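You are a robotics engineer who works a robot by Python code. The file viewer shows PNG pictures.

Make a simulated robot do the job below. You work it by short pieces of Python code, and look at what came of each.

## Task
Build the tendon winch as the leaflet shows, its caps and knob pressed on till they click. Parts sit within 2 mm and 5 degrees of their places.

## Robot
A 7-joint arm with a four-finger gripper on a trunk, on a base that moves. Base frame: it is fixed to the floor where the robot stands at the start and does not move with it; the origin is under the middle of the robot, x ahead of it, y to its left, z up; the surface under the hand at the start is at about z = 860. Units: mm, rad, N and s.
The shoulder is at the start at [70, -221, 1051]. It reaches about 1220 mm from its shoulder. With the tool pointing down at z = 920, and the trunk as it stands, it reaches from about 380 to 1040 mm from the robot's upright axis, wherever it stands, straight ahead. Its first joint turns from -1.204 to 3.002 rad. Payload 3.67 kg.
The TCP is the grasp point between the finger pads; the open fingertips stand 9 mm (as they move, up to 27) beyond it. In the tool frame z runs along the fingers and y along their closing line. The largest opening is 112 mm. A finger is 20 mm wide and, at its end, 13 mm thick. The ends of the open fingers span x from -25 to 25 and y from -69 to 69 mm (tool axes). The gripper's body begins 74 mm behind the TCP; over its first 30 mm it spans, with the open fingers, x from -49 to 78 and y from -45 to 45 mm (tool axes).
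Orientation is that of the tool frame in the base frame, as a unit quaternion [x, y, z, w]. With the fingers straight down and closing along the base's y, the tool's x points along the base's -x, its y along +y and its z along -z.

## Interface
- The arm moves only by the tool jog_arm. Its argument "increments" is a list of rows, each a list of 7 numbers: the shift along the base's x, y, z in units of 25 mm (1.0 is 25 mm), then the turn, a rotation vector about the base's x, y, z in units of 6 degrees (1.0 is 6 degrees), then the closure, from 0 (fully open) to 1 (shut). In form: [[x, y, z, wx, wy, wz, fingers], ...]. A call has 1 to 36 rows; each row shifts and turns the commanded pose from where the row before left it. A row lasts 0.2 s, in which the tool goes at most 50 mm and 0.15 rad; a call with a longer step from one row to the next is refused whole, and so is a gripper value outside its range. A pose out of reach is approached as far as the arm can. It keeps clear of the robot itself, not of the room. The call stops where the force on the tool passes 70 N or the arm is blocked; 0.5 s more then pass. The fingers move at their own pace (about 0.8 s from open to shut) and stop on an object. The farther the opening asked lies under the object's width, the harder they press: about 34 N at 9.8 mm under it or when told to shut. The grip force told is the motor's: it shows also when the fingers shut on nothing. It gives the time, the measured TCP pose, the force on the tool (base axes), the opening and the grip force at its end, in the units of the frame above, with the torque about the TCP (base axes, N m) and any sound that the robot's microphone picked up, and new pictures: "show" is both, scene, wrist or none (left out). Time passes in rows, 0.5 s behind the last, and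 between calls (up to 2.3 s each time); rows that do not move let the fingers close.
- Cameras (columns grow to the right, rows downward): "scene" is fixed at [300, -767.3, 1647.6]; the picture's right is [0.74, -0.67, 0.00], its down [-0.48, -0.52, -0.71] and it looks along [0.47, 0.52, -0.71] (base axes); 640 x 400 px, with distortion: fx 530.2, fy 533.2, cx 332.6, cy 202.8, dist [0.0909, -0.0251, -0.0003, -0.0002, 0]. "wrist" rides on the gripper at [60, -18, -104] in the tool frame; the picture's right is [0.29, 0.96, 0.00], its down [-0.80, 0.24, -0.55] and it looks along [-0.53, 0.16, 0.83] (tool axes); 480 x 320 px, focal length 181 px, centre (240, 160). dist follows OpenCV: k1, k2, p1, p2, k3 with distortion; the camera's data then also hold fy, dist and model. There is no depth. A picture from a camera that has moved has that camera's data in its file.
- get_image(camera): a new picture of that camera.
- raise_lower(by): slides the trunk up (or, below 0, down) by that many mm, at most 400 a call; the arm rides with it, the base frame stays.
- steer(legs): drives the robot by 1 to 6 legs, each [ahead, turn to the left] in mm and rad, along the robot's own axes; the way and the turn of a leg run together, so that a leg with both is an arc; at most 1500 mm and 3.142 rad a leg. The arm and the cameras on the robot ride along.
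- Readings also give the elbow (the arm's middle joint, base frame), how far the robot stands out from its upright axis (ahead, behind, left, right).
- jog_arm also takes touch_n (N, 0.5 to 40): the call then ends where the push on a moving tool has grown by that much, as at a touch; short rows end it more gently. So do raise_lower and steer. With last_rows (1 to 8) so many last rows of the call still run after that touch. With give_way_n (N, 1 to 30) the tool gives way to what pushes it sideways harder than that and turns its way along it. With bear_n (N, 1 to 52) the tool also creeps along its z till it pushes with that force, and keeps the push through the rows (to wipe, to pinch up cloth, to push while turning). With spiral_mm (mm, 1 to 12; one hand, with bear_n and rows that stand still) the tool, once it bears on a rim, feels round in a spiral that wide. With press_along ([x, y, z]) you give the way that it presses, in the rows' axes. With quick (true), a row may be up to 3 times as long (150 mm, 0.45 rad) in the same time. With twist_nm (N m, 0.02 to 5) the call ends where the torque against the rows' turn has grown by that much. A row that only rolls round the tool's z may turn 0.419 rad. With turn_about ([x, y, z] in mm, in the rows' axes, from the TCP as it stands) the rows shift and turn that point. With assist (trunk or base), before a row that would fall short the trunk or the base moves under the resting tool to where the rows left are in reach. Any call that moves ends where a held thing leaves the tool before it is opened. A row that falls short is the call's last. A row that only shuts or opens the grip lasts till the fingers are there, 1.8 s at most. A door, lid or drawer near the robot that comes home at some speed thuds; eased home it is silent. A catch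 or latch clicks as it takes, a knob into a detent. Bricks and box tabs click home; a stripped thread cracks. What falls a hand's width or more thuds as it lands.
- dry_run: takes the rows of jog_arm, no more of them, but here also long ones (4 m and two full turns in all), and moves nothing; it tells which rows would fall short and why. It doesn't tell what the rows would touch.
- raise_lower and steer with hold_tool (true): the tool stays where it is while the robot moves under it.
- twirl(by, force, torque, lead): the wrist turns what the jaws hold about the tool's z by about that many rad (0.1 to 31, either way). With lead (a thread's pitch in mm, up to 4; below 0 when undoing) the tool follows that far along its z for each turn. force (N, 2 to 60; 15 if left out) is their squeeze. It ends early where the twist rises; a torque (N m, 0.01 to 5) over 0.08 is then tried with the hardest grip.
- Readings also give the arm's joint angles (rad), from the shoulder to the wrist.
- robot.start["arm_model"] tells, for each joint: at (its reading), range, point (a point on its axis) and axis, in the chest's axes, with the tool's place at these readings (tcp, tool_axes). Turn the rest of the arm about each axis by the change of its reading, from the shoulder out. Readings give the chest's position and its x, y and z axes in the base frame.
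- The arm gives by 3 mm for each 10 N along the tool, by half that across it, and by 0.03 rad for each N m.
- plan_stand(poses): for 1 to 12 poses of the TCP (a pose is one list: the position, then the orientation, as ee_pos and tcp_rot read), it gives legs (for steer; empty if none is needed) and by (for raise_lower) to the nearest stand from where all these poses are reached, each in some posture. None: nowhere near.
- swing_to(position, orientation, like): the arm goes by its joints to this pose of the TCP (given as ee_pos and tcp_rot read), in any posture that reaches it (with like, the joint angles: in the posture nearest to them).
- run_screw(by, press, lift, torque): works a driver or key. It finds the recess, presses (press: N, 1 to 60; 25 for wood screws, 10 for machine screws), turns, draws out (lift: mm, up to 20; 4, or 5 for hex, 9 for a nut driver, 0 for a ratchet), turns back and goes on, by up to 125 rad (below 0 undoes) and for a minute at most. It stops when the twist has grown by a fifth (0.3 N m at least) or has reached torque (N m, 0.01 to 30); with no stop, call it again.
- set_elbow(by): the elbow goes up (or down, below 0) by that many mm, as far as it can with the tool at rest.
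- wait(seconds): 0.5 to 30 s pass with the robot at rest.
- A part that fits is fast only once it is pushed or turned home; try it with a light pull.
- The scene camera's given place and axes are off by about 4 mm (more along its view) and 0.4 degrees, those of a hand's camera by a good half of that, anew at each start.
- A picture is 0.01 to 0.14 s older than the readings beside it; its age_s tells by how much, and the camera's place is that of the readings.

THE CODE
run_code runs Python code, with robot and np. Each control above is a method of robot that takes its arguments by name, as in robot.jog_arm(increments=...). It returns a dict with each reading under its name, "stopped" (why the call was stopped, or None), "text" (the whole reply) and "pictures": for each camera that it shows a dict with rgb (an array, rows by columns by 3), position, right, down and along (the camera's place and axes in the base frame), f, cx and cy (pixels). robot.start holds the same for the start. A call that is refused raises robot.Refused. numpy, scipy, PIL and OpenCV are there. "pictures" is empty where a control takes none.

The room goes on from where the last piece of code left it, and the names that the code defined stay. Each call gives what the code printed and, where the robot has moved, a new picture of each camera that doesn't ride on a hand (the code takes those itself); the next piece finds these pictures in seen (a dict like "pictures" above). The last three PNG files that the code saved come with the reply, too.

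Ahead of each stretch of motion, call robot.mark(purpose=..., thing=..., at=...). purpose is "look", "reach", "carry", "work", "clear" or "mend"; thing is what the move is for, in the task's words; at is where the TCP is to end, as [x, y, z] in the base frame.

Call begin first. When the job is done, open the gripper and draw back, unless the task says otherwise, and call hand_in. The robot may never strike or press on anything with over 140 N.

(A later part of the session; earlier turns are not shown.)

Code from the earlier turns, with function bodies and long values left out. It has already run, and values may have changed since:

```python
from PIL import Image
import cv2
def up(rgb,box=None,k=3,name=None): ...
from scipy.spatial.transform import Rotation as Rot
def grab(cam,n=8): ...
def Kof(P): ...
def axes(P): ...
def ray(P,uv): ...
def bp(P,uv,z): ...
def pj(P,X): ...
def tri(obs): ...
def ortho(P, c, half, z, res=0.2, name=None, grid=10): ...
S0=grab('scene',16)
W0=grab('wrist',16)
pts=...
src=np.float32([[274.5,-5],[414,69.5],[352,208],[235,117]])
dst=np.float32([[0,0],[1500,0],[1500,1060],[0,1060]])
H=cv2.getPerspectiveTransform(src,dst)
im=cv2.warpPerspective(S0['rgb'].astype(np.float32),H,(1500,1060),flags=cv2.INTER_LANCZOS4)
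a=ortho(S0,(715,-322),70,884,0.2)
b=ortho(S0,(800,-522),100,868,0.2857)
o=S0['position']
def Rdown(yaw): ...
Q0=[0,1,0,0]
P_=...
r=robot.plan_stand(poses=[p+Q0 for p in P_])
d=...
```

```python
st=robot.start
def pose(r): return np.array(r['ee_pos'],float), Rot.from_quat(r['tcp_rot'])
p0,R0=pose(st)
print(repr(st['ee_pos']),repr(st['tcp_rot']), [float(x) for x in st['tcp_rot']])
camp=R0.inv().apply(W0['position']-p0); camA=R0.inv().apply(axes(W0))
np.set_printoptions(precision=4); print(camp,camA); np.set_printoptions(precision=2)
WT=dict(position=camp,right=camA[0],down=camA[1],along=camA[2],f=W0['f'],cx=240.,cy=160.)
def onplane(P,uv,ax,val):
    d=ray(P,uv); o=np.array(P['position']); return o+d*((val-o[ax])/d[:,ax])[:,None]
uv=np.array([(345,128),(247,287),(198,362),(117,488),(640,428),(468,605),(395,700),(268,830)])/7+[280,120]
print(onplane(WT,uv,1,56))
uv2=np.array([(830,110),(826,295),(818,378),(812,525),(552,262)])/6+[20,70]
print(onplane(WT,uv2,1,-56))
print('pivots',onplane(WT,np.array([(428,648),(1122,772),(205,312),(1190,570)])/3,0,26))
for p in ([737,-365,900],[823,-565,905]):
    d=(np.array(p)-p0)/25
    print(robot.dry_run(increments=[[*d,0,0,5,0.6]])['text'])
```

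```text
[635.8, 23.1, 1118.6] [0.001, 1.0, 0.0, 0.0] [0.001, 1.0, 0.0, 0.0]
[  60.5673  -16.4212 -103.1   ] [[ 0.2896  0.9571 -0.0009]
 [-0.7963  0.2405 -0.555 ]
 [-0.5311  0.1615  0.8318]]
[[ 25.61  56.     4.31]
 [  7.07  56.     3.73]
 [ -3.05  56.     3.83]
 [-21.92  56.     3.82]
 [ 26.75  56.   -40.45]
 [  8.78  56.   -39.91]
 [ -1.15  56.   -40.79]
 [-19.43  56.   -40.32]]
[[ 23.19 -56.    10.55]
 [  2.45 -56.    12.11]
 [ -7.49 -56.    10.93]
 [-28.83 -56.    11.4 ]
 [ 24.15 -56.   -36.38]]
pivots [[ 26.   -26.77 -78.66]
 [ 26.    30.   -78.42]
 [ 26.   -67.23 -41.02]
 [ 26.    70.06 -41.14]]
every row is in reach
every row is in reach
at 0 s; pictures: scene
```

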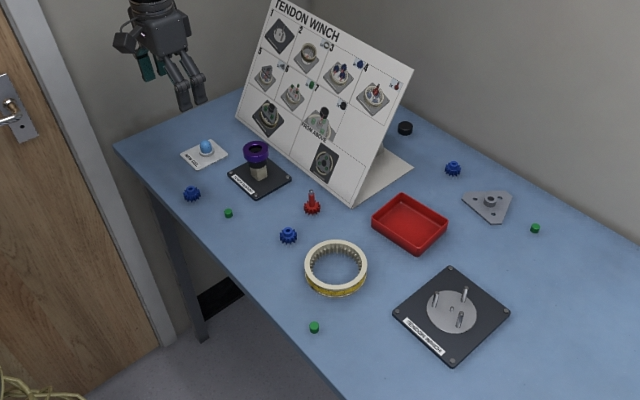

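```python
from scipy.interpolate import PchipInterpolator
LOG=[]; 
class G: pass
g=G(); g.r=st; g.cmd=np.array([635.3,24.5,1118.3]); g.yaw=0.; g.w=112.
def clo(w): return float(np.clip(1-w/112.,0,1))
def yawof(r):
    e=(Rot.from_quat(r['tcp_rot'])*Rot.from_quat([0,1,0,0]).inv()).as_euler('zyx',degrees=True); return e
def rep(r,full=False):
    g.r=r; LOG.append({k:v for k,v in r.items() if k!='pictures'})
    if full: print(r['text'])
    else:
        extra=[l for l in r['text'].split('\n') if l.split(':')[0] not in ('t','ee_pos','tcp_rot','ft_force','moment','opening','grasp_force','joint angles','elbow','trunk travel left (down, up)','robot x, y, heading','stands out','chest position','chest axes')]
        print('t',r['t'],'pos',r['ee_pos'],'cmd',g.cmd,'ypr',yawof(r),'F',r['ft_force'],'M',r['moment'],'open',r['opening'],'gf',r['grasp_force'],'stop',r['stopped'],extra)
    return r
def mkrows(wps,v=42.,wv=7.5,nmin=2,rad=35.):
    # wps: list of (pos,yaw,width); corners are rounded, speed eased
    pts=[np.r_[g.cmd,g.yaw,g.w]]
    for p,y,w in wps: pts.append(np.r_[p,pts[-1][3] if y is None else y,pts[-1][4] if w is None else w])
    pts=np.array(pts,float); dense=[pts[0]]
    for i in range(1,len(pts)-1):
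        a,b,c=pts[i-1],pts[i],pts[i+1]
        la=max(np.linalg.norm((b-a)[:3]),1e-6); lc=max(np.linalg.norm((c-b)[:3]),1e-6)
        A=b+(a-b)*min(.45,rad/la); C=b+(c-b)*min(.45,rad/lc)
        for t in np.linspace(0,1,12): dense.append((1-t)**2*A+2*t*(1-t)*b+t*t*C)
    dense.append(pts[-1]); dense=np.array(dense); d=np.diff(dense,axis=0)
    ds=np.maximum(np.maximum(np.linalg.norm(d[:,:3],axis=1)/v,np.abs(d[:,3])/wv),1e-6); s=np.r_[0,np.cumsum(ds)]
    n=nmin
    while True:
        k=np.arange(n)+.5; sp=np.minimum(1,np.minimum(k,n-k)/2.5)
        if sp.sum()>=s[-1]: break
        n+=1
    u=np.r_[0,np.cumsum(sp)]/sp.sum()*s[-1]
    Q=np.array([np.interp(u,s,dense[:,j]) for j in range(5)]).T; D=np.diff(Q,axis=0)
    return [[*(D[i,:3]/25),0,0,D[i,3]/6,clo(Q[i+1,4])] for i in range(n)],pts[-1]
def go(wps,v=42.,wv=7.5,nmin=2,rad=35.,tail=0,full=False,**kw):
    rows,end=mkrows(wps,v,wv,nmin,rad); rows+=[[0]*6+[rows[-1][6]]]*tail
    rows=[[float(x) for x in r] for r in rows]
    assert len(rows)<=36,len(rows)
    r=robot.jog_arm(increments=rows,**kw)
    g.cmd=end[:3].copy(); g.yaw=end[3]; g.w=end[4]
    if r['stopped'] or 'bear_n' in kw or 'give_way_n' in kw: g.cmd=np.array(r['ee_pos'],float)
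    return rep(r,full)
def grip(w,n=1):
    g.w=w; return rep(robot.jog_arm(increments=[[0,0,0,0,0,0,clo(w)]]*n))
V={}
def look(name,n=6):
    P=grab('wrist',n); P['r']=g.r; P['cmd']=g.cmd.copy(); P['yaw']=g.yaw; V[name]=P
    p,R=pose(g.r); print(name,'cam in tool',R.inv().apply(P['position']-p),'cam vs cmd',Rdown(g.yaw).inv().apply(P['position']-g.cmd))
    return P
W0['r']=st; W0['cmd']=g.cmd.copy(); W0['yaw']=0; V['start']=W0
robot.mark(purpose='reach',thing='ring gear',at=[737,-365,1000])
r=rep(robot.steer(legs=[[160,0]],hold_tool=True),True)
```

```text
t: 3.7
ee_pos: [634.1, 22.2, 1118.7]
tcp_rot: [0.001, 1.0, 0.0, 0.0]
ft_force: [-0.3, 0.1, -0.5]
moment: [0.01, 0.0, -0.02]
opening: 112.1
grasp_force: 0.0
joint angles: [2.96, 0.199, 0.735, 2.115, -0.312, -1.044, 0.876]
elbow: [346.9, -299.9, 1549.6]
trunk travel left (down, up): [-499.0, 341.0]
robot x, y, heading: [161.8, -0.3, -0.002]
stands out: [542.0, 280.0, 300.0, 389.0]
chest position: [159.1, -0.9, 1049.6]
chest axes: [[1.0, -0.0045, -0.0005], [0.0045, 1.0, 0.0002], [0.0005, -0.0002, 1.0]]
at 4 s; pictures: scene
```

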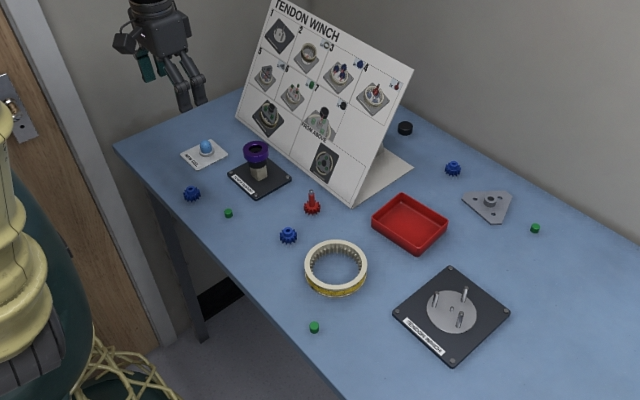

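```python
g.cmd=np.array([634.3,23.0,1118.5])
look('start2')
robot.mark(purpose='reach',thing='ring gear',at=[737,-365,1000])
go([([737,-365,1000],30,48)],full=True)
P=look('ring_hi'); up(P['rgb'],None,3,'a.png')
```

```text
start2 cam in tool [  60.26  -18.12 -101.8 ] cam vs cmd [  60.5  -18.8 -102. ]
t: 7.4
ee_pos: [736.7, -365.4, 1002.6]
tcp_rot: [-0.257, 0.966, -0.001, 0.001]
ft_force: [-0.2, 0.2, 0.1]
moment: [0.0, -0.01, 0.05]
opening: 48.9
grasp_force: 0.0
joint angles: [2.716, 1.058, 0.574, 2.114, -1.127, -1.41, 0.232]
elbow: [365.1, -662.6, 1284.2]
joints allow a turn about the tool's z of: [4.189, -3.316]
trunk travel left (down, up): [-499.0, 341.0]
robot x, y, heading: [161.7, -0.3, -0.002]
stands out: [639.0, 280.0, 300.0, 763.0]
chest position: [158.1, -1.7, 1049.8]
chest axes: [[1.0, -0.0046, -0.0002], [0.0046, 1.0, 0.0005], [0.0002, -0.0005, 1.0]]
ring_hi cam in tool [  60.81  -18.35 -101.54] cam vs cmd [  61.48  -18.08 -104.1 ]
at 7 s; pictures: scene, a.png
```

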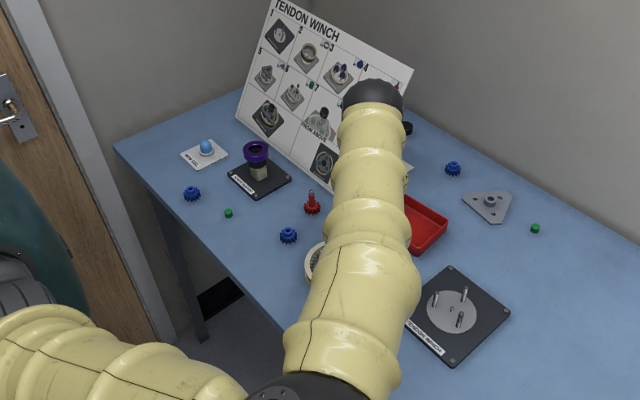

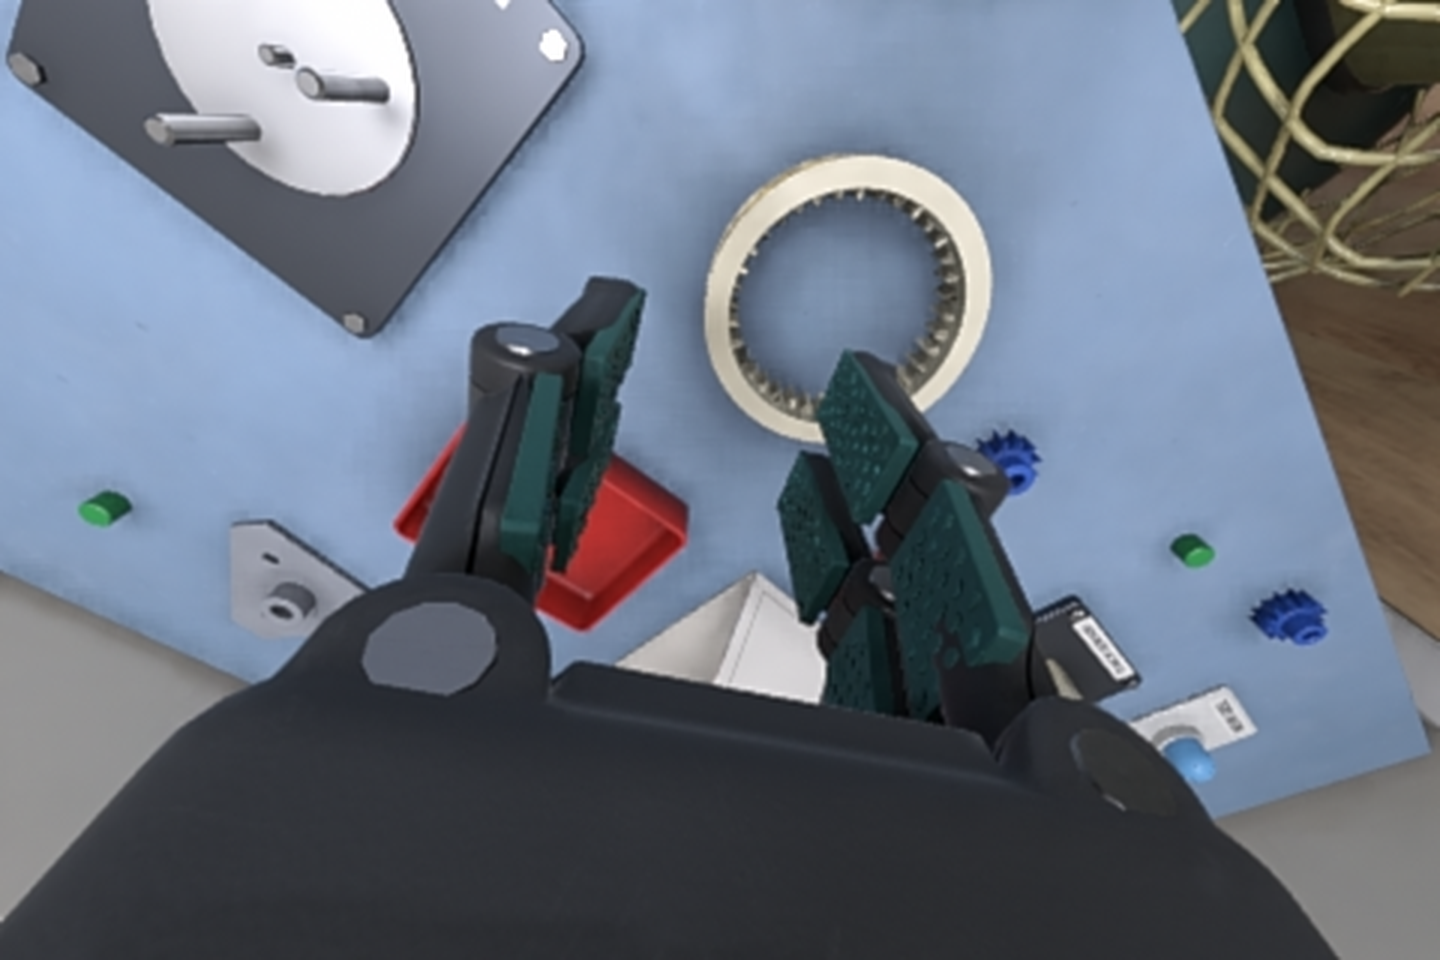

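```python
for i in range(3):
    q=robot.get_image(camera='wrist')['pictures']['wrist']; print(q['position'],q['along']*1000)
V['S0']=S0; S0['scene']=True
def tiles(items,half=12,k=12,cols=5,name='a.png'):
    ts=[]
    for lab,P,uv in items:
        u0,v0=int(round(uv[0]))-half,int(round(uv[1]))-half
        im=np.array(up(P['rgb'],(u0,v0,u0+2*half,v0+2*half),k))
        cv2.drawMarker(im,(int((uv[0]-u0)*k),int((uv[1]-v0)*k)),(255,255,0),cv2.MARKER_CROSS,9,1)
        cv2.putText(im,'%s %.1f %.1f'%(lab,uv[0],uv[1]),(3,14),0,.45,(255,255,0),1); ts.append(im)
    while len(ts)%cols: ts.append(np.zeros_like(ts[0]))
    Image.fromarray(np.vstack([np.hstack(ts[i:i+cols]) for i in range(0,len(ts),cols)])).save(name)
OB={('plA','S0'):(191,188.5),('plA','start'):(241.9,69.5),('plA','ring_hi'):(438,211.5),
('plB','S0'):(287.9,230.4),('plB','start'):(102.3,75.3),('plB','ring_hi'):(340,160.3),
('capA','S0'):(228,211.5),('capA','start'):(184.2,66.5),('capA','ring_hi'):(399.3,185.7),
('capC','S0'):(535.6,226.3),('capC','ring_hi'):(32,171),
('car','S0'):(490.9,198.7),('car','start'):(32,195),('car','ring_hi'):(94,203.3),
('corner','S0'):(112.5,145),('corner','start'):(385.3,89),('corner','ring_hi'):(476.5,250),
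('scrFL','S0'):(450.5,268),('scrFL','ring_hi'):(117.7,107.7),('scrFR','S0'):(506,310.3),('scrFR','ring_hi'):(8,22.7),('scrNL','S0'):(397.2,310.8),('scrNL','ring_hi'):(184.3,15.2),
('pin0','S0'):(466.5,287.7),('pin0','ring_hi'):(51.7,43.2),('pin1','S0'):(436.7,292.7),('pin1','ring_hi'):(102.3,27.3)}
tiles([(k[0]+' '+k[1],V[k[1]],v) for k,v in OB.items()],half=10,k=12,cols=6)
```

```text
[ 692.8 -411.4 1104.1] [ 383.7  401.8 -831.4]
[ 692.8 -411.4 1104.1] [ 383.7  401.8 -831.4]
[ 692.8 -411.4 1104.1] [ 383.7  401.8 -831.4]
at 7 s; pictures: a.png
```

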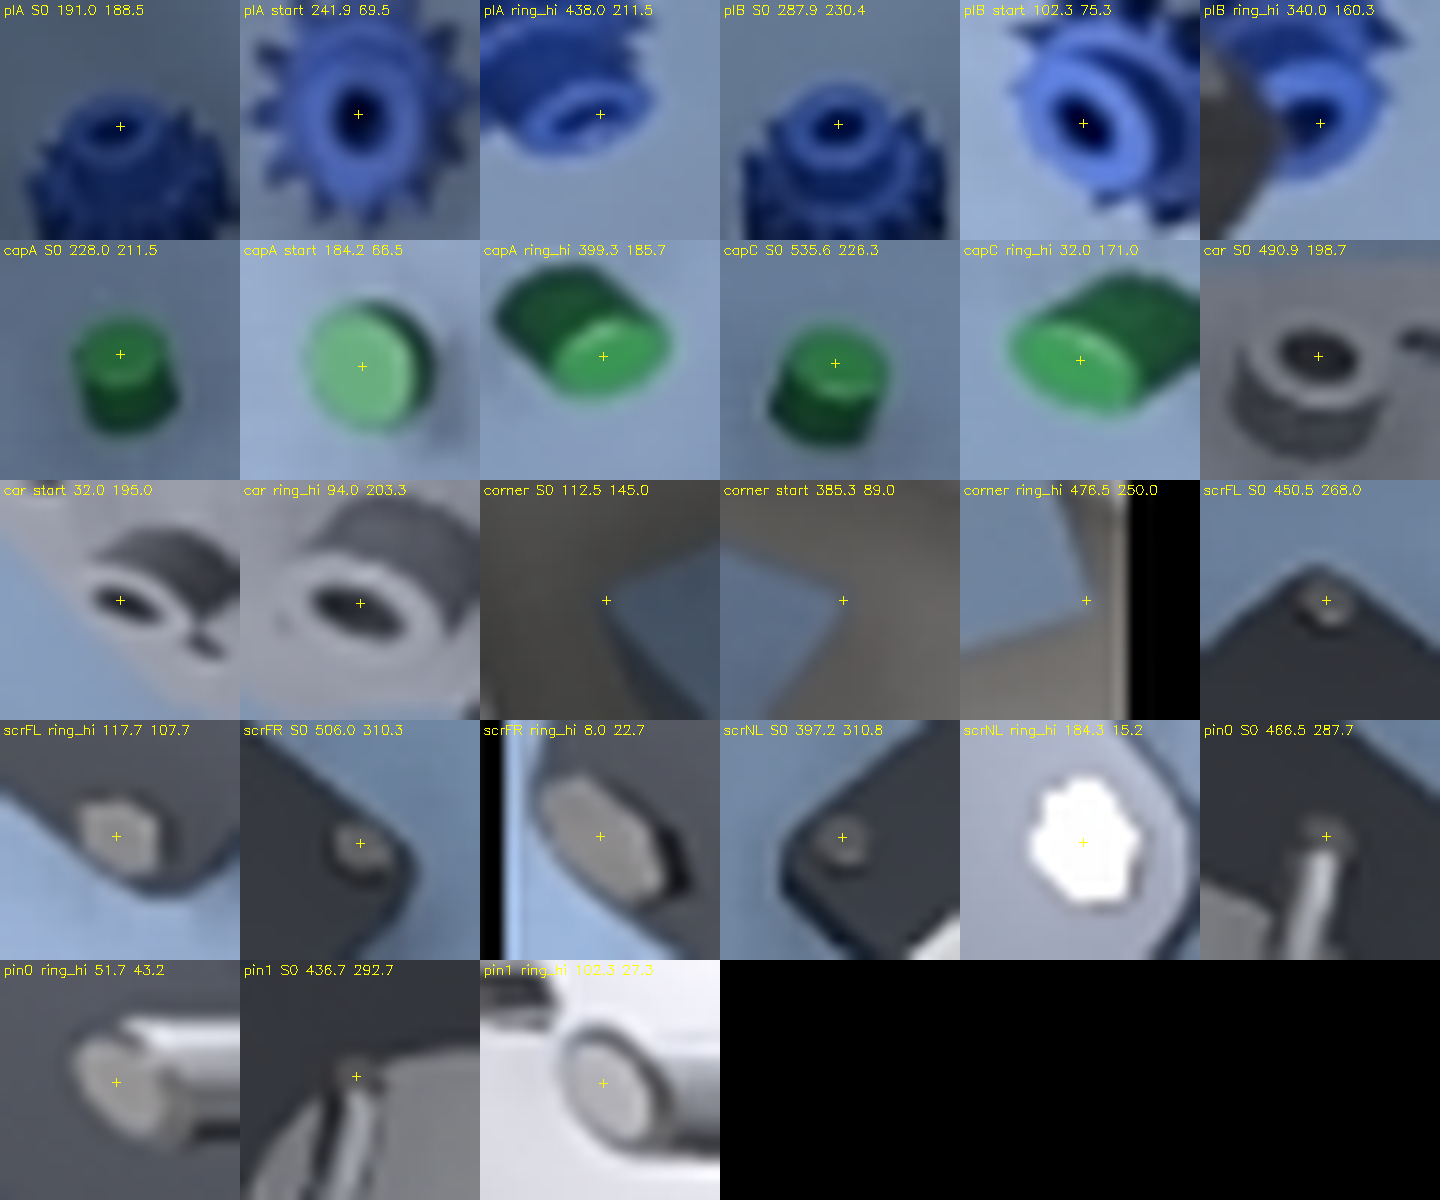

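```python
from scipy.optimize import least_squares
from scipy.ndimage import map_coordinates, gaussian_filter1d
OB.update({('plA','S0'):(190.9,188.8),('plA','start'):(241.9,69.9),('plA','ring_hi'):(436.7,211.9),('plB','S0'):(287.8,230.6),('plB','start'):(102.4,75.4),('plB','ring_hi'):(339.2,159.9),
('capA','S0'):(228.1,211.4),('capA','start'):(184.1,66.5),('capA','ring_hi'):(399.9,185.8),('capC','S0'):(535.9,226.2),('capC','ring_hi'):(31.6,171.5),('car','S0'):(490.9,198.8),('car','start'):(32.5,195.4),('car','ring_hi'):(93.8,204),
('corner','start'):(385.8,89),('corner','ring_hi'):(476.9,251),('scrFL','S0'):(450.5,267.9),('scrFL','ring_hi'):(117.9,107.7),('scrFR','S0'):(506.2,310.3),('scrFR','ring_hi'):(8.3,22.9),('scrNL','S0'):(397.2,311),('scrNL','ring_hi'):(184.3,15.1),('pin0','ring_hi'):(51.9,43.5),('pin1','ring_hi'):(102.6,27.7),('pin1','S0'):(436.8,292.9)})
CIR={}  # name -> [x,y,z,r]
EDG={}  # (name,view) -> uv array
PT={}
CAL={'w':np.zeros(6),'s':np.zeros(6)}; DV={}
def adj(P,c,dv=None):
    A=axes(P); U,_,Vt=np.linalg.svd(A); A=U@Vt
    pos=np.array(P['position'],float)+c[:3]@A; A=Rot.from_rotvec(c[3:]*1e-3).as_matrix().T@A
    if dv is not None: pos=pos+dv[:3]; A=A@Rot.from_rotvec(dv[3:]*1e-3).as_matrix().T
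    Q=dict(P); Q.update(position=pos,right=A[0],down=A[1],along=A[2]); return Q
def C(name):
    P=V[name]
    return adj(P,CAL['s']) if 'dist' in P else adj(P,CAL['w'],DV.get(name))
def samp(P,uv): 
    return np.stack([map_coordinates(P['rgb'][...,c],[uv[...,1]-.5,uv[...,0]-.5],order=3,mode='nearest') for c in range(3)],-1)
def edges(P,c,angs=(0,360),d=3.,step=6,sign=0,wt=None,thr=4):
    th=np.radians(np.concatenate([np.arange(angs[i],angs[i+1],step) for i in range(0,len(angs),2)])); rr=c[3]+np.linspace(-d,d,61)
    X=np.stack([c[0]+np.outer(np.cos(th),rr),c[1]+np.outer(np.sin(th),rr),np.full((len(th),61),c[2])],-1)
    uv=pj(P,X.reshape(-1,3)).reshape(len(th),61,2); I=samp(P,uv); dI=gaussian_filter1d(I,2,axis=1,order=1)/(2*d/60)
    gm=np.linalg.norm(dI,axis=2) if wt is None else dI@np.array(wt,float)
    out=[]
    for i in range(len(th)):
        j=gm[i].argmax()
        if 2<j<58 and gm[i,j]>thr and 2<uv[i,j,0]<P['rgb'].shape[1]-2 and 2<uv[i,j,1]<P['rgb'].shape[0]-2: out.append(uv[i,j])
    return np.array(out)
def fitc(P,uv,z,r=None):
    X=bp(P,uv,z)[:,:2]; A=np.c_[2*X,np.ones(len(X))]; s=np.linalg.lstsq(A,(X**2).sum(1),rcond=None)[0]; x0=[s[0],s[1],np.sqrt(s[2]+s[0]**2+s[1]**2)]
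    f=least_squares(lambda q:np.linalg.norm(X-q[:2],axis=1)-(q[2] if r is None else r),x0,loss='cauchy',f_scale=.25)
    return np.array([f.x[0],f.x[1],z,f.x[2] if r is None else r]),f.fun
def circ(view,c,angs=(0,360),d=3.,name=None,fix=False,**kw):
    P=C(view); c=np.array(c,float); r0=c[3] if fix else None
    for dd in (d,d*.7,d*.5):
        uv=edges(P,c,angs,dd,**kw); c,res=fitc(P,uv,c[2],r0)
    ok=np.abs(res)<max(.35,3*np.median(np.abs(res)))
    print(name,view,c,'n',ok.sum(),'/',len(ok),'rms %.2f'%res[ok].std())
    if name: EDG[(name,view)]=uv[ok]; CIR.setdefault(name,c)
    return c
def bundle(sp=.6,sr=1.5,verbose=True):
    pn=sorted({k[0] for k in OB}); cn=sorted({k[0] for k in EDG}); vn=sorted({k[1] for k in list(OB)+list(EDG) if 'dist' not in V[k[1]]})
    for n in pn:
        if n not in PT: PT[n]=tri([(C(k[1]),v) for k,v in OB.items() if k[0]==n])[0]
    x0=np.concatenate([CAL['w'],CAL['s']]+[DV.get(v,np.zeros(6)) for v in vn]+[PT[n] for n in pn]+[CIR[n] for n in cn])
    NR={k:ray(dict(V[k[1]],right=[1,0,0],down=[0,1,0],along=[0,0,1]),e) for k,e in EDG.items()}
    z0={n:CIR[n][2] for n in cn}
    def unpack(x):
        CAL['w']=x[:6];CAL['s']=x[6:12];i=12
        for v in vn: DV[v]=x[i:i+6];i+=6
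        for n in pn: PT[n]=x[i:i+3];i+=3
        for n in cn: CIR[n]=x[i:i+4];i+=4
    def f(x):
        unpack(x); Cs={v:C(v) for v in {k[1] for k in list(OB)+list(EDG)}}
        R=[CAL['w']/[2,2,2.5,4,4,4],CAL['s']/[4,4,6,7,7,7]]+[DV[v]/[sp,sp,sp,sr,sr,sr] for v in vn]
        for (n,v),uv in OB.items(): R.append((pj(Cs[v],PT[n])-uv)/.25)
        for (n,v),e in EDG.items():
            P=Cs[v]; c=CIR[n]; d=NR[(n,v)]@axes(P); t=(c[2]-P['position'][2])/d[:,2]; X=P['position']+d*t[:,None]
            R.append((np.linalg.norm(X[:,:2]-c[:2],axis=1)-c[3])/(t/P['f'])/.25*min(1,np.sqrt(12/len(e))))
        R.append(np.array([(CIR[n][2]-z0[n])/20 for n in cn]))
        R.append(EXTRA())
        return np.concatenate(R)
    s=least_squares(f,x0,loss='soft_l1',f_scale=2,max_nfev=30); unpack(s.x.copy())
    sd=np.sqrt(np.diag(np.linalg.pinv(s.jac.T@s.jac)))
    print('cost',s.cost,'w',CAL['w'],'sd',sd[:6],'s',CAL['s'])
    if verbose:
        for v in vn: print(' dv',v,DV[v])
        for n in pn: print(' ',n,PT[n],'max res %.2f'%max(np.abs(pj(C(k[1]),PT[n])-uv).max() for k,uv in OB.items() if k[0]==n))
        for n in cn: print(' ',n,CIR[n])
def EXTRA(): return np.array([(PT['plA'][2]-PT['plB'][2])/.1,(PT['capA'][2]-PT['capC'][2])/.1,(PT['pin0'][2]-PT['pin1'][2])/.1,(PT['scrFL'][2]-PT['scrFR'][2])/.1,(PT['scrFL'][2]-PT['scrNL'][2])/.1])
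bundle(verbose=False)
circ('S0',[711,-322,884,57.5],(-60,160),4,'ringO'); circ('S0',[711,-322,884,48],(0,360),4,'ringI')
circ('ring_hi',[711,-322,884,57.5],(80,230,-40,30),4,'ringO'); circ('ring_hi',[711,-322,884,48],(80,200,-50,25),3,'ringI')
circ('start',[711,-322,884,57.5],(-40,10,180,200),4,'ringO',step=3); circ('start',[711,-322,884,48],(-40,200),3,'ringI')
circ('S0',[798,-521,868,42.5],(40,60,90,340),4,'disc'); circ('ring_hi',[798,-521,868,42.5],(-80,-20,10,150),4,'disc')
bundle()
```

```text
cost 8.862120281515667 w [ 0.26  0.64  0.62  1.8  -1.76  3.26] sd [1.62 1.85 2.24 2.73 1.77 2.5 ] s [ 3.25  2.34 -5.17 -2.83 -5.87  5.51]
ringO S0 [ 704.32 -326.42  884.     57.33] n 33 / 37 rms 0.15
ringI S0 [ 707.76 -322.21  884.     52.45] n 51 / 60 rms 1.05
ringO ring_hi [ 707.88 -321.5   884.     53.47] n 35 / 36 rms 1.31
ringI ring_hi [ 710.48 -326.42  884.     51.05] n 28 / 31 rms 0.76
ringO start [ 709.3  -329.23  884.     52.43] n 21 / 21 rms 0.37
ringI start [ 709.25 -320.42  884.     48.75] n 37 / 37 rms 0.94
disc S0 [ 790.   -526.22  868.     41.94] n 35 / 46 rms 0.23
disc ring_hi [ 789.81 -526.82  868.     42.1 ] n 30 / 31 rms 0.17
cost 345.57657913503266 w [ 1.45  1.02  0.05  5.29 -0.47  6.45] sd [1.86 1.88 2.18 2.81 1.9  2.68] s [  9.46   4.83  -3.1   -1.43 -12.47   9.13]
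 dv ring_hi [-0.01  0.16  0.23 -1.42  0.62  0.41]
 dv start [-0.04 -0.   -0.18  1.01 -0.48 -1.1 ]
  capA [638.34 -72.44 872.13] max res 0.45
  capC [1055.63 -514.84  872.14] max res 0.10
  car [1050.18 -414.4   877.52] max res 0.25
  corner [570.76 300.9  858.33] max res 0.06
  pin0 [ 817.94 -527.37  907.83] max res 0.28
  pin1 [ 772.97 -500.42  907.82] max res 0.12
  plA [614.02  24.7  882.57] max res 0.47
  plB [ 688.79 -202.67  882.55] max res 0.81
  scrFL [ 857.97 -467.54  869.8 ] max res 0.18
  scrFR [ 855.37 -587.4   869.8 ] max res 0.21
  scrNL [ 718.25 -464.85  869.81] max res 0.34
  disc [ 787.59 -526.34  868.45   41.78]
  ringI [ 708.98 -322.93  881.55   51.56]
  ringO [ 706.76 -322.31  883.13   54.  ]
at 7 s; pictures: none, as the robot has not moved
```

```python
def ortho(P,c,half,z,res=0.2,name=None,grid=10,circles=(),gain=1.):
    n=int(round(2*half/res)); t=(np.arange(n)+.5)*res-half
    Y,X=np.meshgrid(c[1]-t,c[0]-t)
    uv=pj(P,np.c_[X.ravel(),Y.ravel(),np.full(X.size,z)]).reshape(n,n,2).astype(np.float32)-.5
    im=np.clip(gain*cv2.remap(np.asarray(P['rgb'],np.float32),uv[...,0],uv[...,1],cv2.INTER_CUBIC),0,255).astype(np.uint8).copy()
    if grid:
        for gx in np.arange(np.ceil((c[0]-half)/grid)*grid,c[0]+half,grid):
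            r=int((c[0]+half-gx)/res); cv2.putText(im,'%d'%gx,(2,r+4),0,.4,(255,255,0),1)
            for gy in np.arange(np.ceil((c[1]-half)/grid)*grid,c[1]+half,grid):
                q=int((c[1]+half-gy)/res); cv2.circle(im,(q,r),1,(255,255,0),-1)
        for gy in np.arange(np.ceil((c[1]-half)/grid)*grid,c[1]+half,grid):
            q=int((c[1]+half-gy)/res); cv2.putText(im,'%d'%gy,(q-16,12),0,.4,(255,255,0),1)
    for cc in circles:
        th=np.linspace(0,2*np.pi,73)[:-1]; Xc=np.c_[cc[0]+cc[3]*np.cos(th),cc[1]+cc[3]*np.sin(th),np.full(72,cc[2])]
        o=P['position']; Xz=o+(Xc-o)*((z-o[2])/(cc[2]-o[2]))
        for x in Xz: cv2.circle(im,(int((c[1]+half-x[1])/res),int((c[0]+half-x[0])/res)),0 if cc[3]/res<60 else 1,(255,0,255),-1)
    if name: Image.fromarray(im).save(name)
    return im
EDG.clear(); CIR.clear(); bundle(verbose=False)
RW=np.array([1,0,0.])
circ('S0',[704.3,-326.4,884,57.3],(-60,160),3,'ringO',wt=-RW); circ('S0',[704.3,-326.4,884,48],(0,360),3,'ringI',wt=RW)
circ('ring_hi',[704.3,-326.4,884,57.3],(80,230,-40,30),3,'ringO',wt=-RW); circ('ring_hi',[704.3,-326.4,884,48],(80,200,-50,25),3,'ringI',wt=RW)
circ('start',[704.3,-326.4,884,57.3],(-40,10,180,200),3,'ringO',step=3,wt=-RW); circ('start',[704.3,-326.4,884,48],(-40,200),3,'ringI',wt=RW)
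circ('S0',[790,-526.5,868,42],(40,60,90,340),3,'disc',wt=-RW); circ('ring_hi',[790,-526.5,868,42],(-80,-20,10,150),3,'disc',wt=-RW)
bundle()
ortho(C('ring_hi'),CIR['ringO'],65,876,0.125,'a.png',circles=[CIR['ringO'],CIR['ringI']])
up(V['ring_hi']['rgb'],(30,0,160,80),10,'b.png'); up(W0['rgb'],(0,10,130,105),10,'c.png')
```

```text
cost 8.862120286186203 w [ 0.26  0.64  0.62  1.8  -1.76  3.26] sd [1.62 1.85 2.24 2.73 1.77 2.5 ] s [ 3.25  2.34 -5.17 -2.83 -5.87  5.51]
ringO S0 [ 704.19 -326.48  884.     57.33] n 36 / 37 rms 0.15
ringI S0 [ 704.4  -326.44  884.     47.63] n 55 / 60 rms 0.21
ringO ring_hi [ 703.91 -326.16  884.     57.43] n 35 / 35 rms 0.13
ringI ring_hi [ 703.93 -326.16  884.     47.64] n 30 / 32 rms 0.11
ringO start [ 704.19 -328.69  884.     57.27] n 20 / 20 rms 0.35
ringI start [ 704.25 -327.8   884.     47.3 ] n 36 / 39 rms 0.16
disc S0 [ 789.97 -526.23  868.     41.95] n 35 / 46 rms 0.24
disc ring_hi [ 789.8  -526.84  868.     42.12] n 30 / 31 rms 0.16
cost 18.9022961496471 w [ 0.25  0.21  0.59  2.04 -1.43  3.26] sd [1.6  1.78 2.21 2.44 1.71 2.31] s [ 3.04  1.15 -5.05 -4.25 -5.94  5.86]
 dv ring_hi [ 0.07  0.1   0.28 -0.16 -0.23  0.49]
 dv start [-0.08 -0.02 -0.3   0.24  0.41 -0.99]
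  capA [639.27 -73.88 872.16] max res 0.14
  capC [1059.07 -515.09  872.17] max res 0.11
  car [1051.48 -414.69  879.06] max res 0.05
  corner [571.18 296.94 858.86] max res 0.22
  pin0 [ 819.08 -527.15  908.66] max res 0.19
  pin1 [ 774.15 -500.32  908.66] max res 0.17
  plA [614.78  22.8  882.81] max res 0.18
  plB [ 689.91 -203.87  882.8 ] max res 0.42
  scrFL [ 859.7  -467.72  869.99] max res 0.07
  scrFR [ 857.32 -587.41  869.98] max res 0.30
  scrNL [ 719.88 -465.11  870.  ] max res 0.16
  disc [ 788.91 -526.47  869.11   41.86]
  ringI [ 703.46 -326.9   884.88   47.43]
  ringO [ 703.42 -326.92  884.9    57.17]
at 7 s; pictures: a.png, b.png, c.png
```

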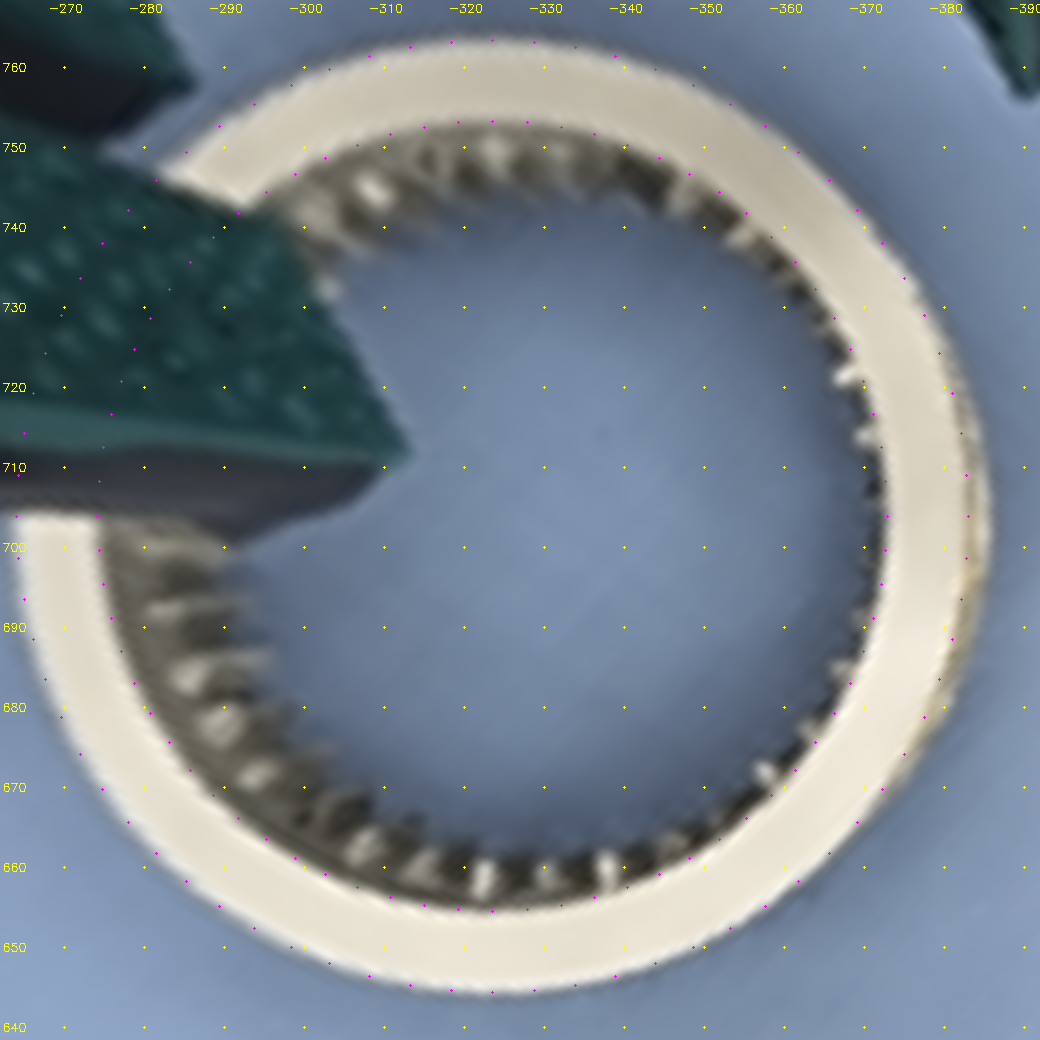

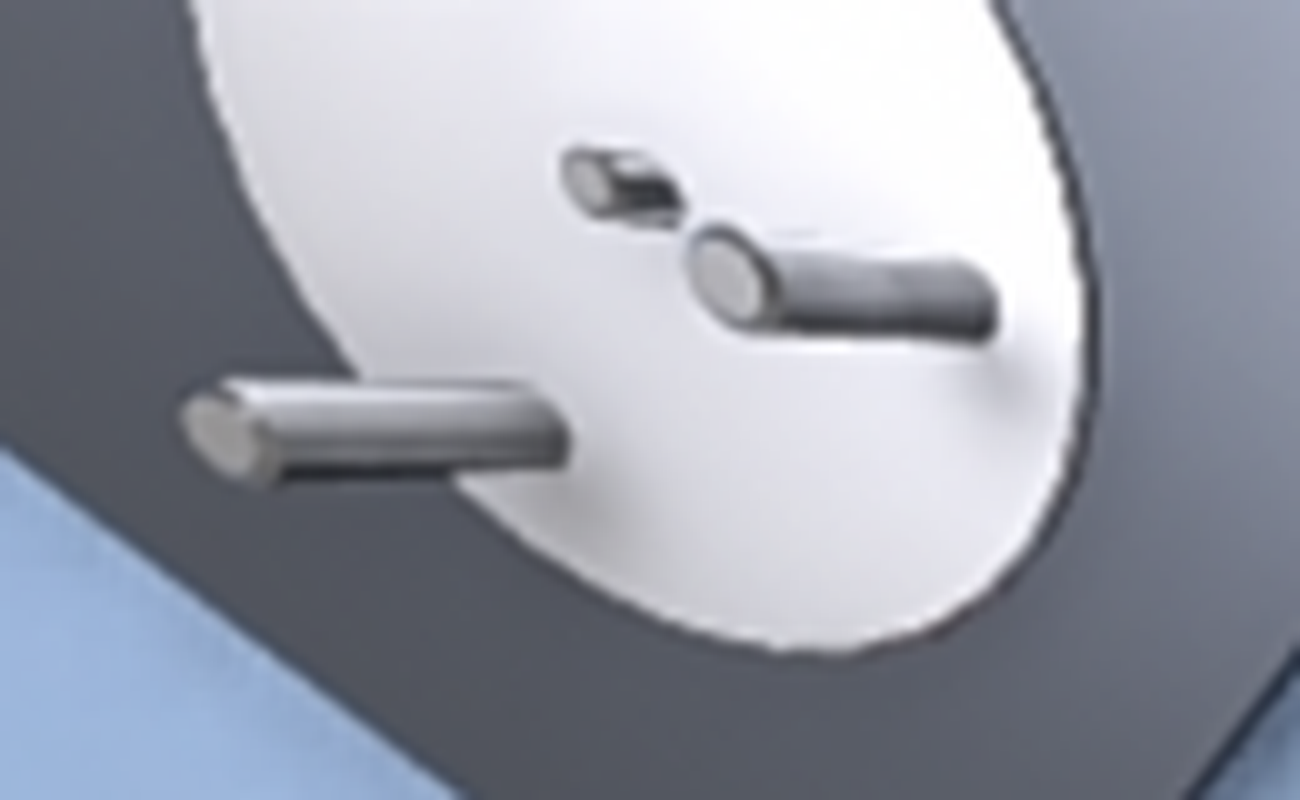

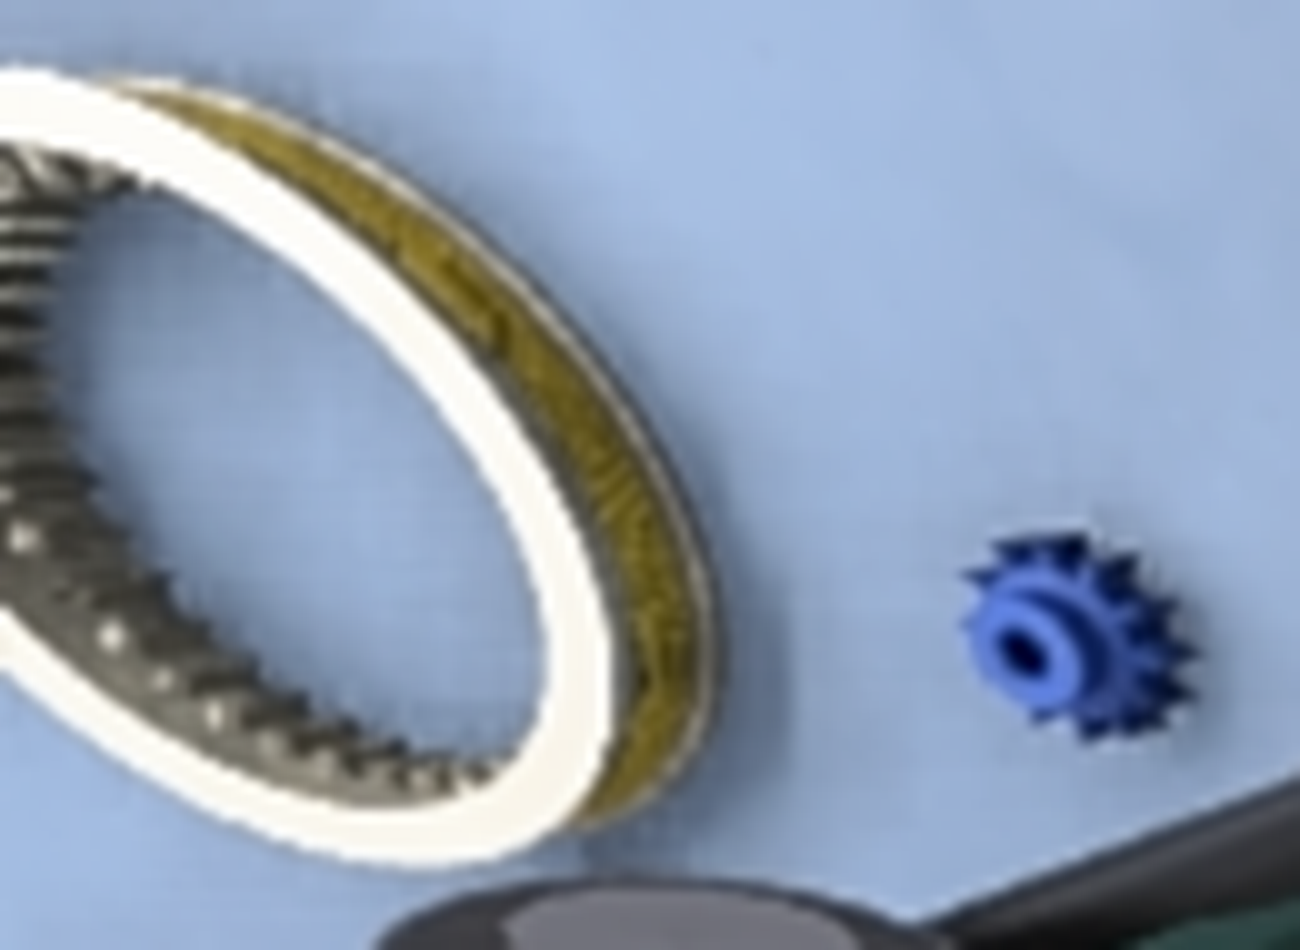

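```python
camA=(Rot.from_quat(V['ring_hi']['r']['tcp_rot']).inv().apply(axes(V['ring_hi']))+R0.inv().apply(axes(W0))+Rot.from_quat(V['start2']['r']['tcp_rot']).inv().apply(axes(V['start2'])))/3
U_,_,Vt_=np.linalg.svd(camA); camA=U_@Vt_; print(camA*1000)
camp=np.array([60,-18,-104.])
WT=dict(position=camp,right=camA[0],down=camA[1],along=camA[2],f=W0['f'],cx=240.,cy=160.)
def tipz(w): return 9+np.sqrt(55**2-(w/2-16)**2)-np.sqrt(55**2-40**2)
it=[]
for v,w in (('start',112.1),('ring_hi',48.9)):
    for sy in (1,-1):
        for x in (25,5,-5,-25):
            it.append(('%d %d'%(x,sy),V[v],pj(adj(WT,CAL['w']),[x,sy*w/2,tipz(w)])))
tiles(it,half=10,k=16,cols=4)
```

```text
[[ 288.15  957.59   -0.27]
 [-796.9   239.64 -554.55]
 [-530.97  160.01  832.15]]
at 7 s; pictures: a.png
```

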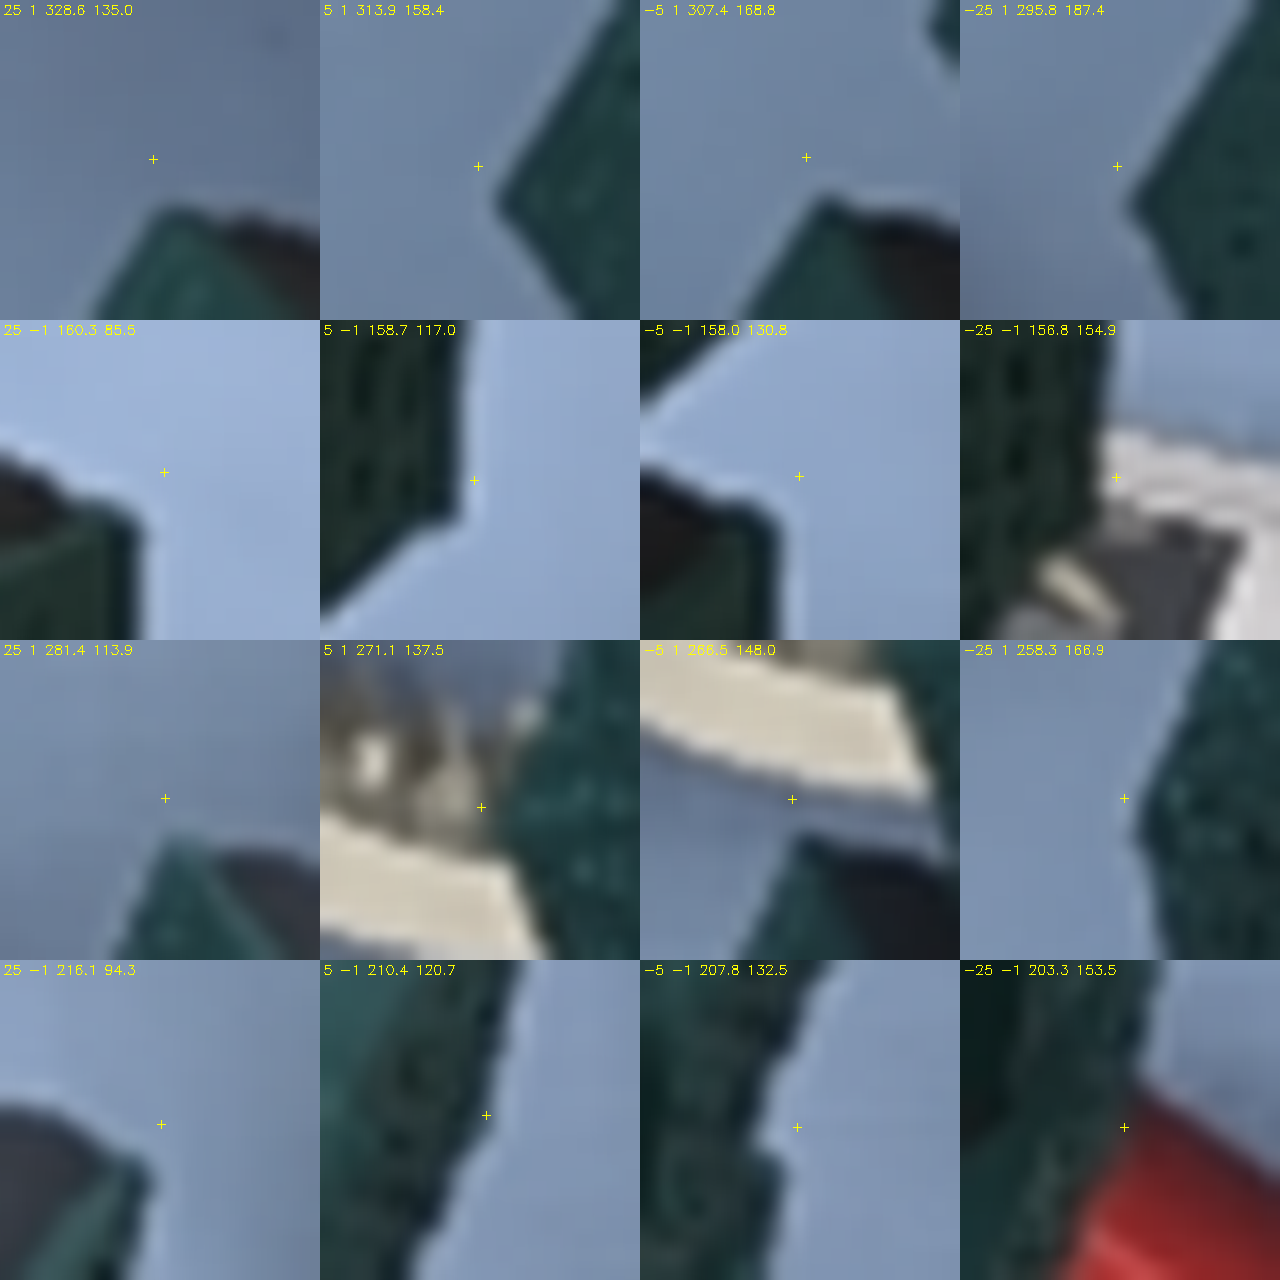

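```python
TF=[((25,56.05,9),(329.2,137.8)),((5,56.05,9),(314.8,160.7)),((-5,56.05,9),(308.4,171.1)),((-25,56.05,9),(296.1,189.9)),((25,-56.05,9),(159.06,88.5)),((5,-56.05,9),(157.9,119.6)),((-5,-56.05,9),(156.9,133.3)),((-25,-56.05,9),(155.9,157.5))]
TF2=[((25,24.45),(281.6,116.4)),((-5,24.45),(267,150.1)),((-25,24.45),(258.75,169)),((25,-24.45),(215.7,96.9)),((-5,-24.45),(207.4,134.5))]
def ff(x):
    Q=adj(WT,x[:6]); R=[(pj(Q,np.array(X)+[0,0,x[6]])-uv)/.3 for X,uv in TF]+[(pj(Q,[*X,x[7]])-uv)/.3 for X,uv in TF2]
    return np.concatenate(R+[x[:3]/2.2,(x[3:6]-CAL['w'][3:])/2.2,[x[6]/.7]])
s=least_squares(ff,np.r_[np.zeros(7),26]); print(s.x,s.cost)
tz2=s.x[7]; dz1=s.x[6]
def EXTRA():
    Q=adj(WT,CAL['w'])
    R=[(pj(Q,np.array([X for X,_ in TF])+[0,0,dz1])-[u for _,u in TF]).ravel()/.8,(pj(Q,[[*X,tz2] for X,_ in TF2])-[u for _,u in TF2]).ravel()/.8]
    return np.concatenate(R+[[(PT['plA'][2]-PT['plB'][2])/.1,(PT['capA'][2]-PT['capC'][2])/.1,(PT['pin0'][2]-PT['pin1'][2])/.1,(PT['scrFL'][2]-PT['scrFR'][2])/.1,(PT['scrFL'][2]-PT['scrNL'][2])/.1]])
bundle()
def toolpose(name):
    Q=C(name); T=adj(WT,CAL['w']); R=axes(Q).T@axes(T); p=Q['position']-R@T['position']
    return p,Rot.from_matrix(R)
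def tp(name):
    p,R=toolpose(name); print(name,'tool',p,'ypr',(R*Rot.from_quat([0,1,0,0]).inv()).as_euler('zyx',degrees=True),'ee',V[name]['r']['ee_pos'],'cmd',V[name]['cmd']); return p,R
tp('start');tp('ring_hi')
def u(a): return np.array([np.cos(np.radians(a)),np.sin(np.radians(a)),0])
gp=np.r_[CIR['ringO'][:2],0]+48.7*u(-60); print(gp)
robot.mark(purpose='reach',thing='ring gear',at=[float(gp[0]),float(gp[1]),904])
go([([gp[0],gp[1],926],30,34)])
P=look('ring_lo'); up(P['rgb'],None,3,'a.png'); tp('ring_lo')
```

```text
[ 0.37 -1.72  1.62  1.34 -2.15  4.35 -0.23 25.38] 8.350217798214786
cost 20.685145909376494 w [ 0.32 -1.58  1.6   2.26 -1.65  3.57] sd [0.28 0.35 0.4  2.31 1.6  1.75] s [ 2.75  2.56 -5.26 -4.89 -5.81  6.12]
 dv ring_hi [ 0.    0.1   0.29 -0.22 -0.13  0.61]
 dv start [ 0.   -0.01 -0.27  0.2   0.24 -0.84]
  capA [638.47 -74.19 870.01] max res 0.14
  capC [1058.6  -515.98  870.02] max res 0.10
  car [1051.03 -415.47  876.9 ] max res 0.05
  corner [570.4  297.03 856.63] max res 0.23
  pin0 [ 818.38 -527.98  906.63] max res 0.19
  pin1 [ 773.4  -501.11  906.62] max res 0.16
  plA [613.98  22.58 880.68] max res 0.18
  plB [ 689.14 -204.33  880.67] max res 0.42
  scrFL [ 859.03 -468.51  867.9 ] max res 0.08
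  scrFR [ 856.64 -588.33  867.89] max res 0.30
  scrNL [ 719.08 -465.86  867.91] max res 0.16
  disc [ 788.17 -527.3   867.02   41.9 ]
  ringI [ 702.68 -327.48  882.78   47.48]
  ringO [ 702.63 -327.51  882.78   57.23]
start tool [ 635.24   24.81 1117.45] ypr [-0.07 -0.01  0.05] ee [635.8, 23.1, 1118.6] cmd [ 635.3   24.5 1118.3]
ring_hi tool [ 736.22 -365.97 1000.46] ypr [29.81 -0.17 -0.07] ee [736.7, -365.4, 1002.6] cmd [ 737. -365. 1000.]
[ 726.98 -369.68    0.  ]
t 8.8 pos [726.8, -370.3, 926.5] cmd [ 726.98 -369.68  926.  ] ypr [29.8  -0.11  0.03] F [0.7, 0.3, 0.1] M [-0.01, -0.04, -0.01] open 35.1 gf 0.1 stop None ["joints allow a turn about the tool's z of: [4.363, -3.316]"]
ring_lo cam in tool [  61.46  -18.79 -102.71] cam vs cmd [  62.2   -18.96 -103.1 ]
ring_lo tool [ 725.76 -371.69  925.15] ypr [29.94 -0.08 -0.02] ee [726.8, -370.3, 926.5] cmd [ 726.98 -369.68  926.  ]
at 9 s; pictures: scene, a.png
```

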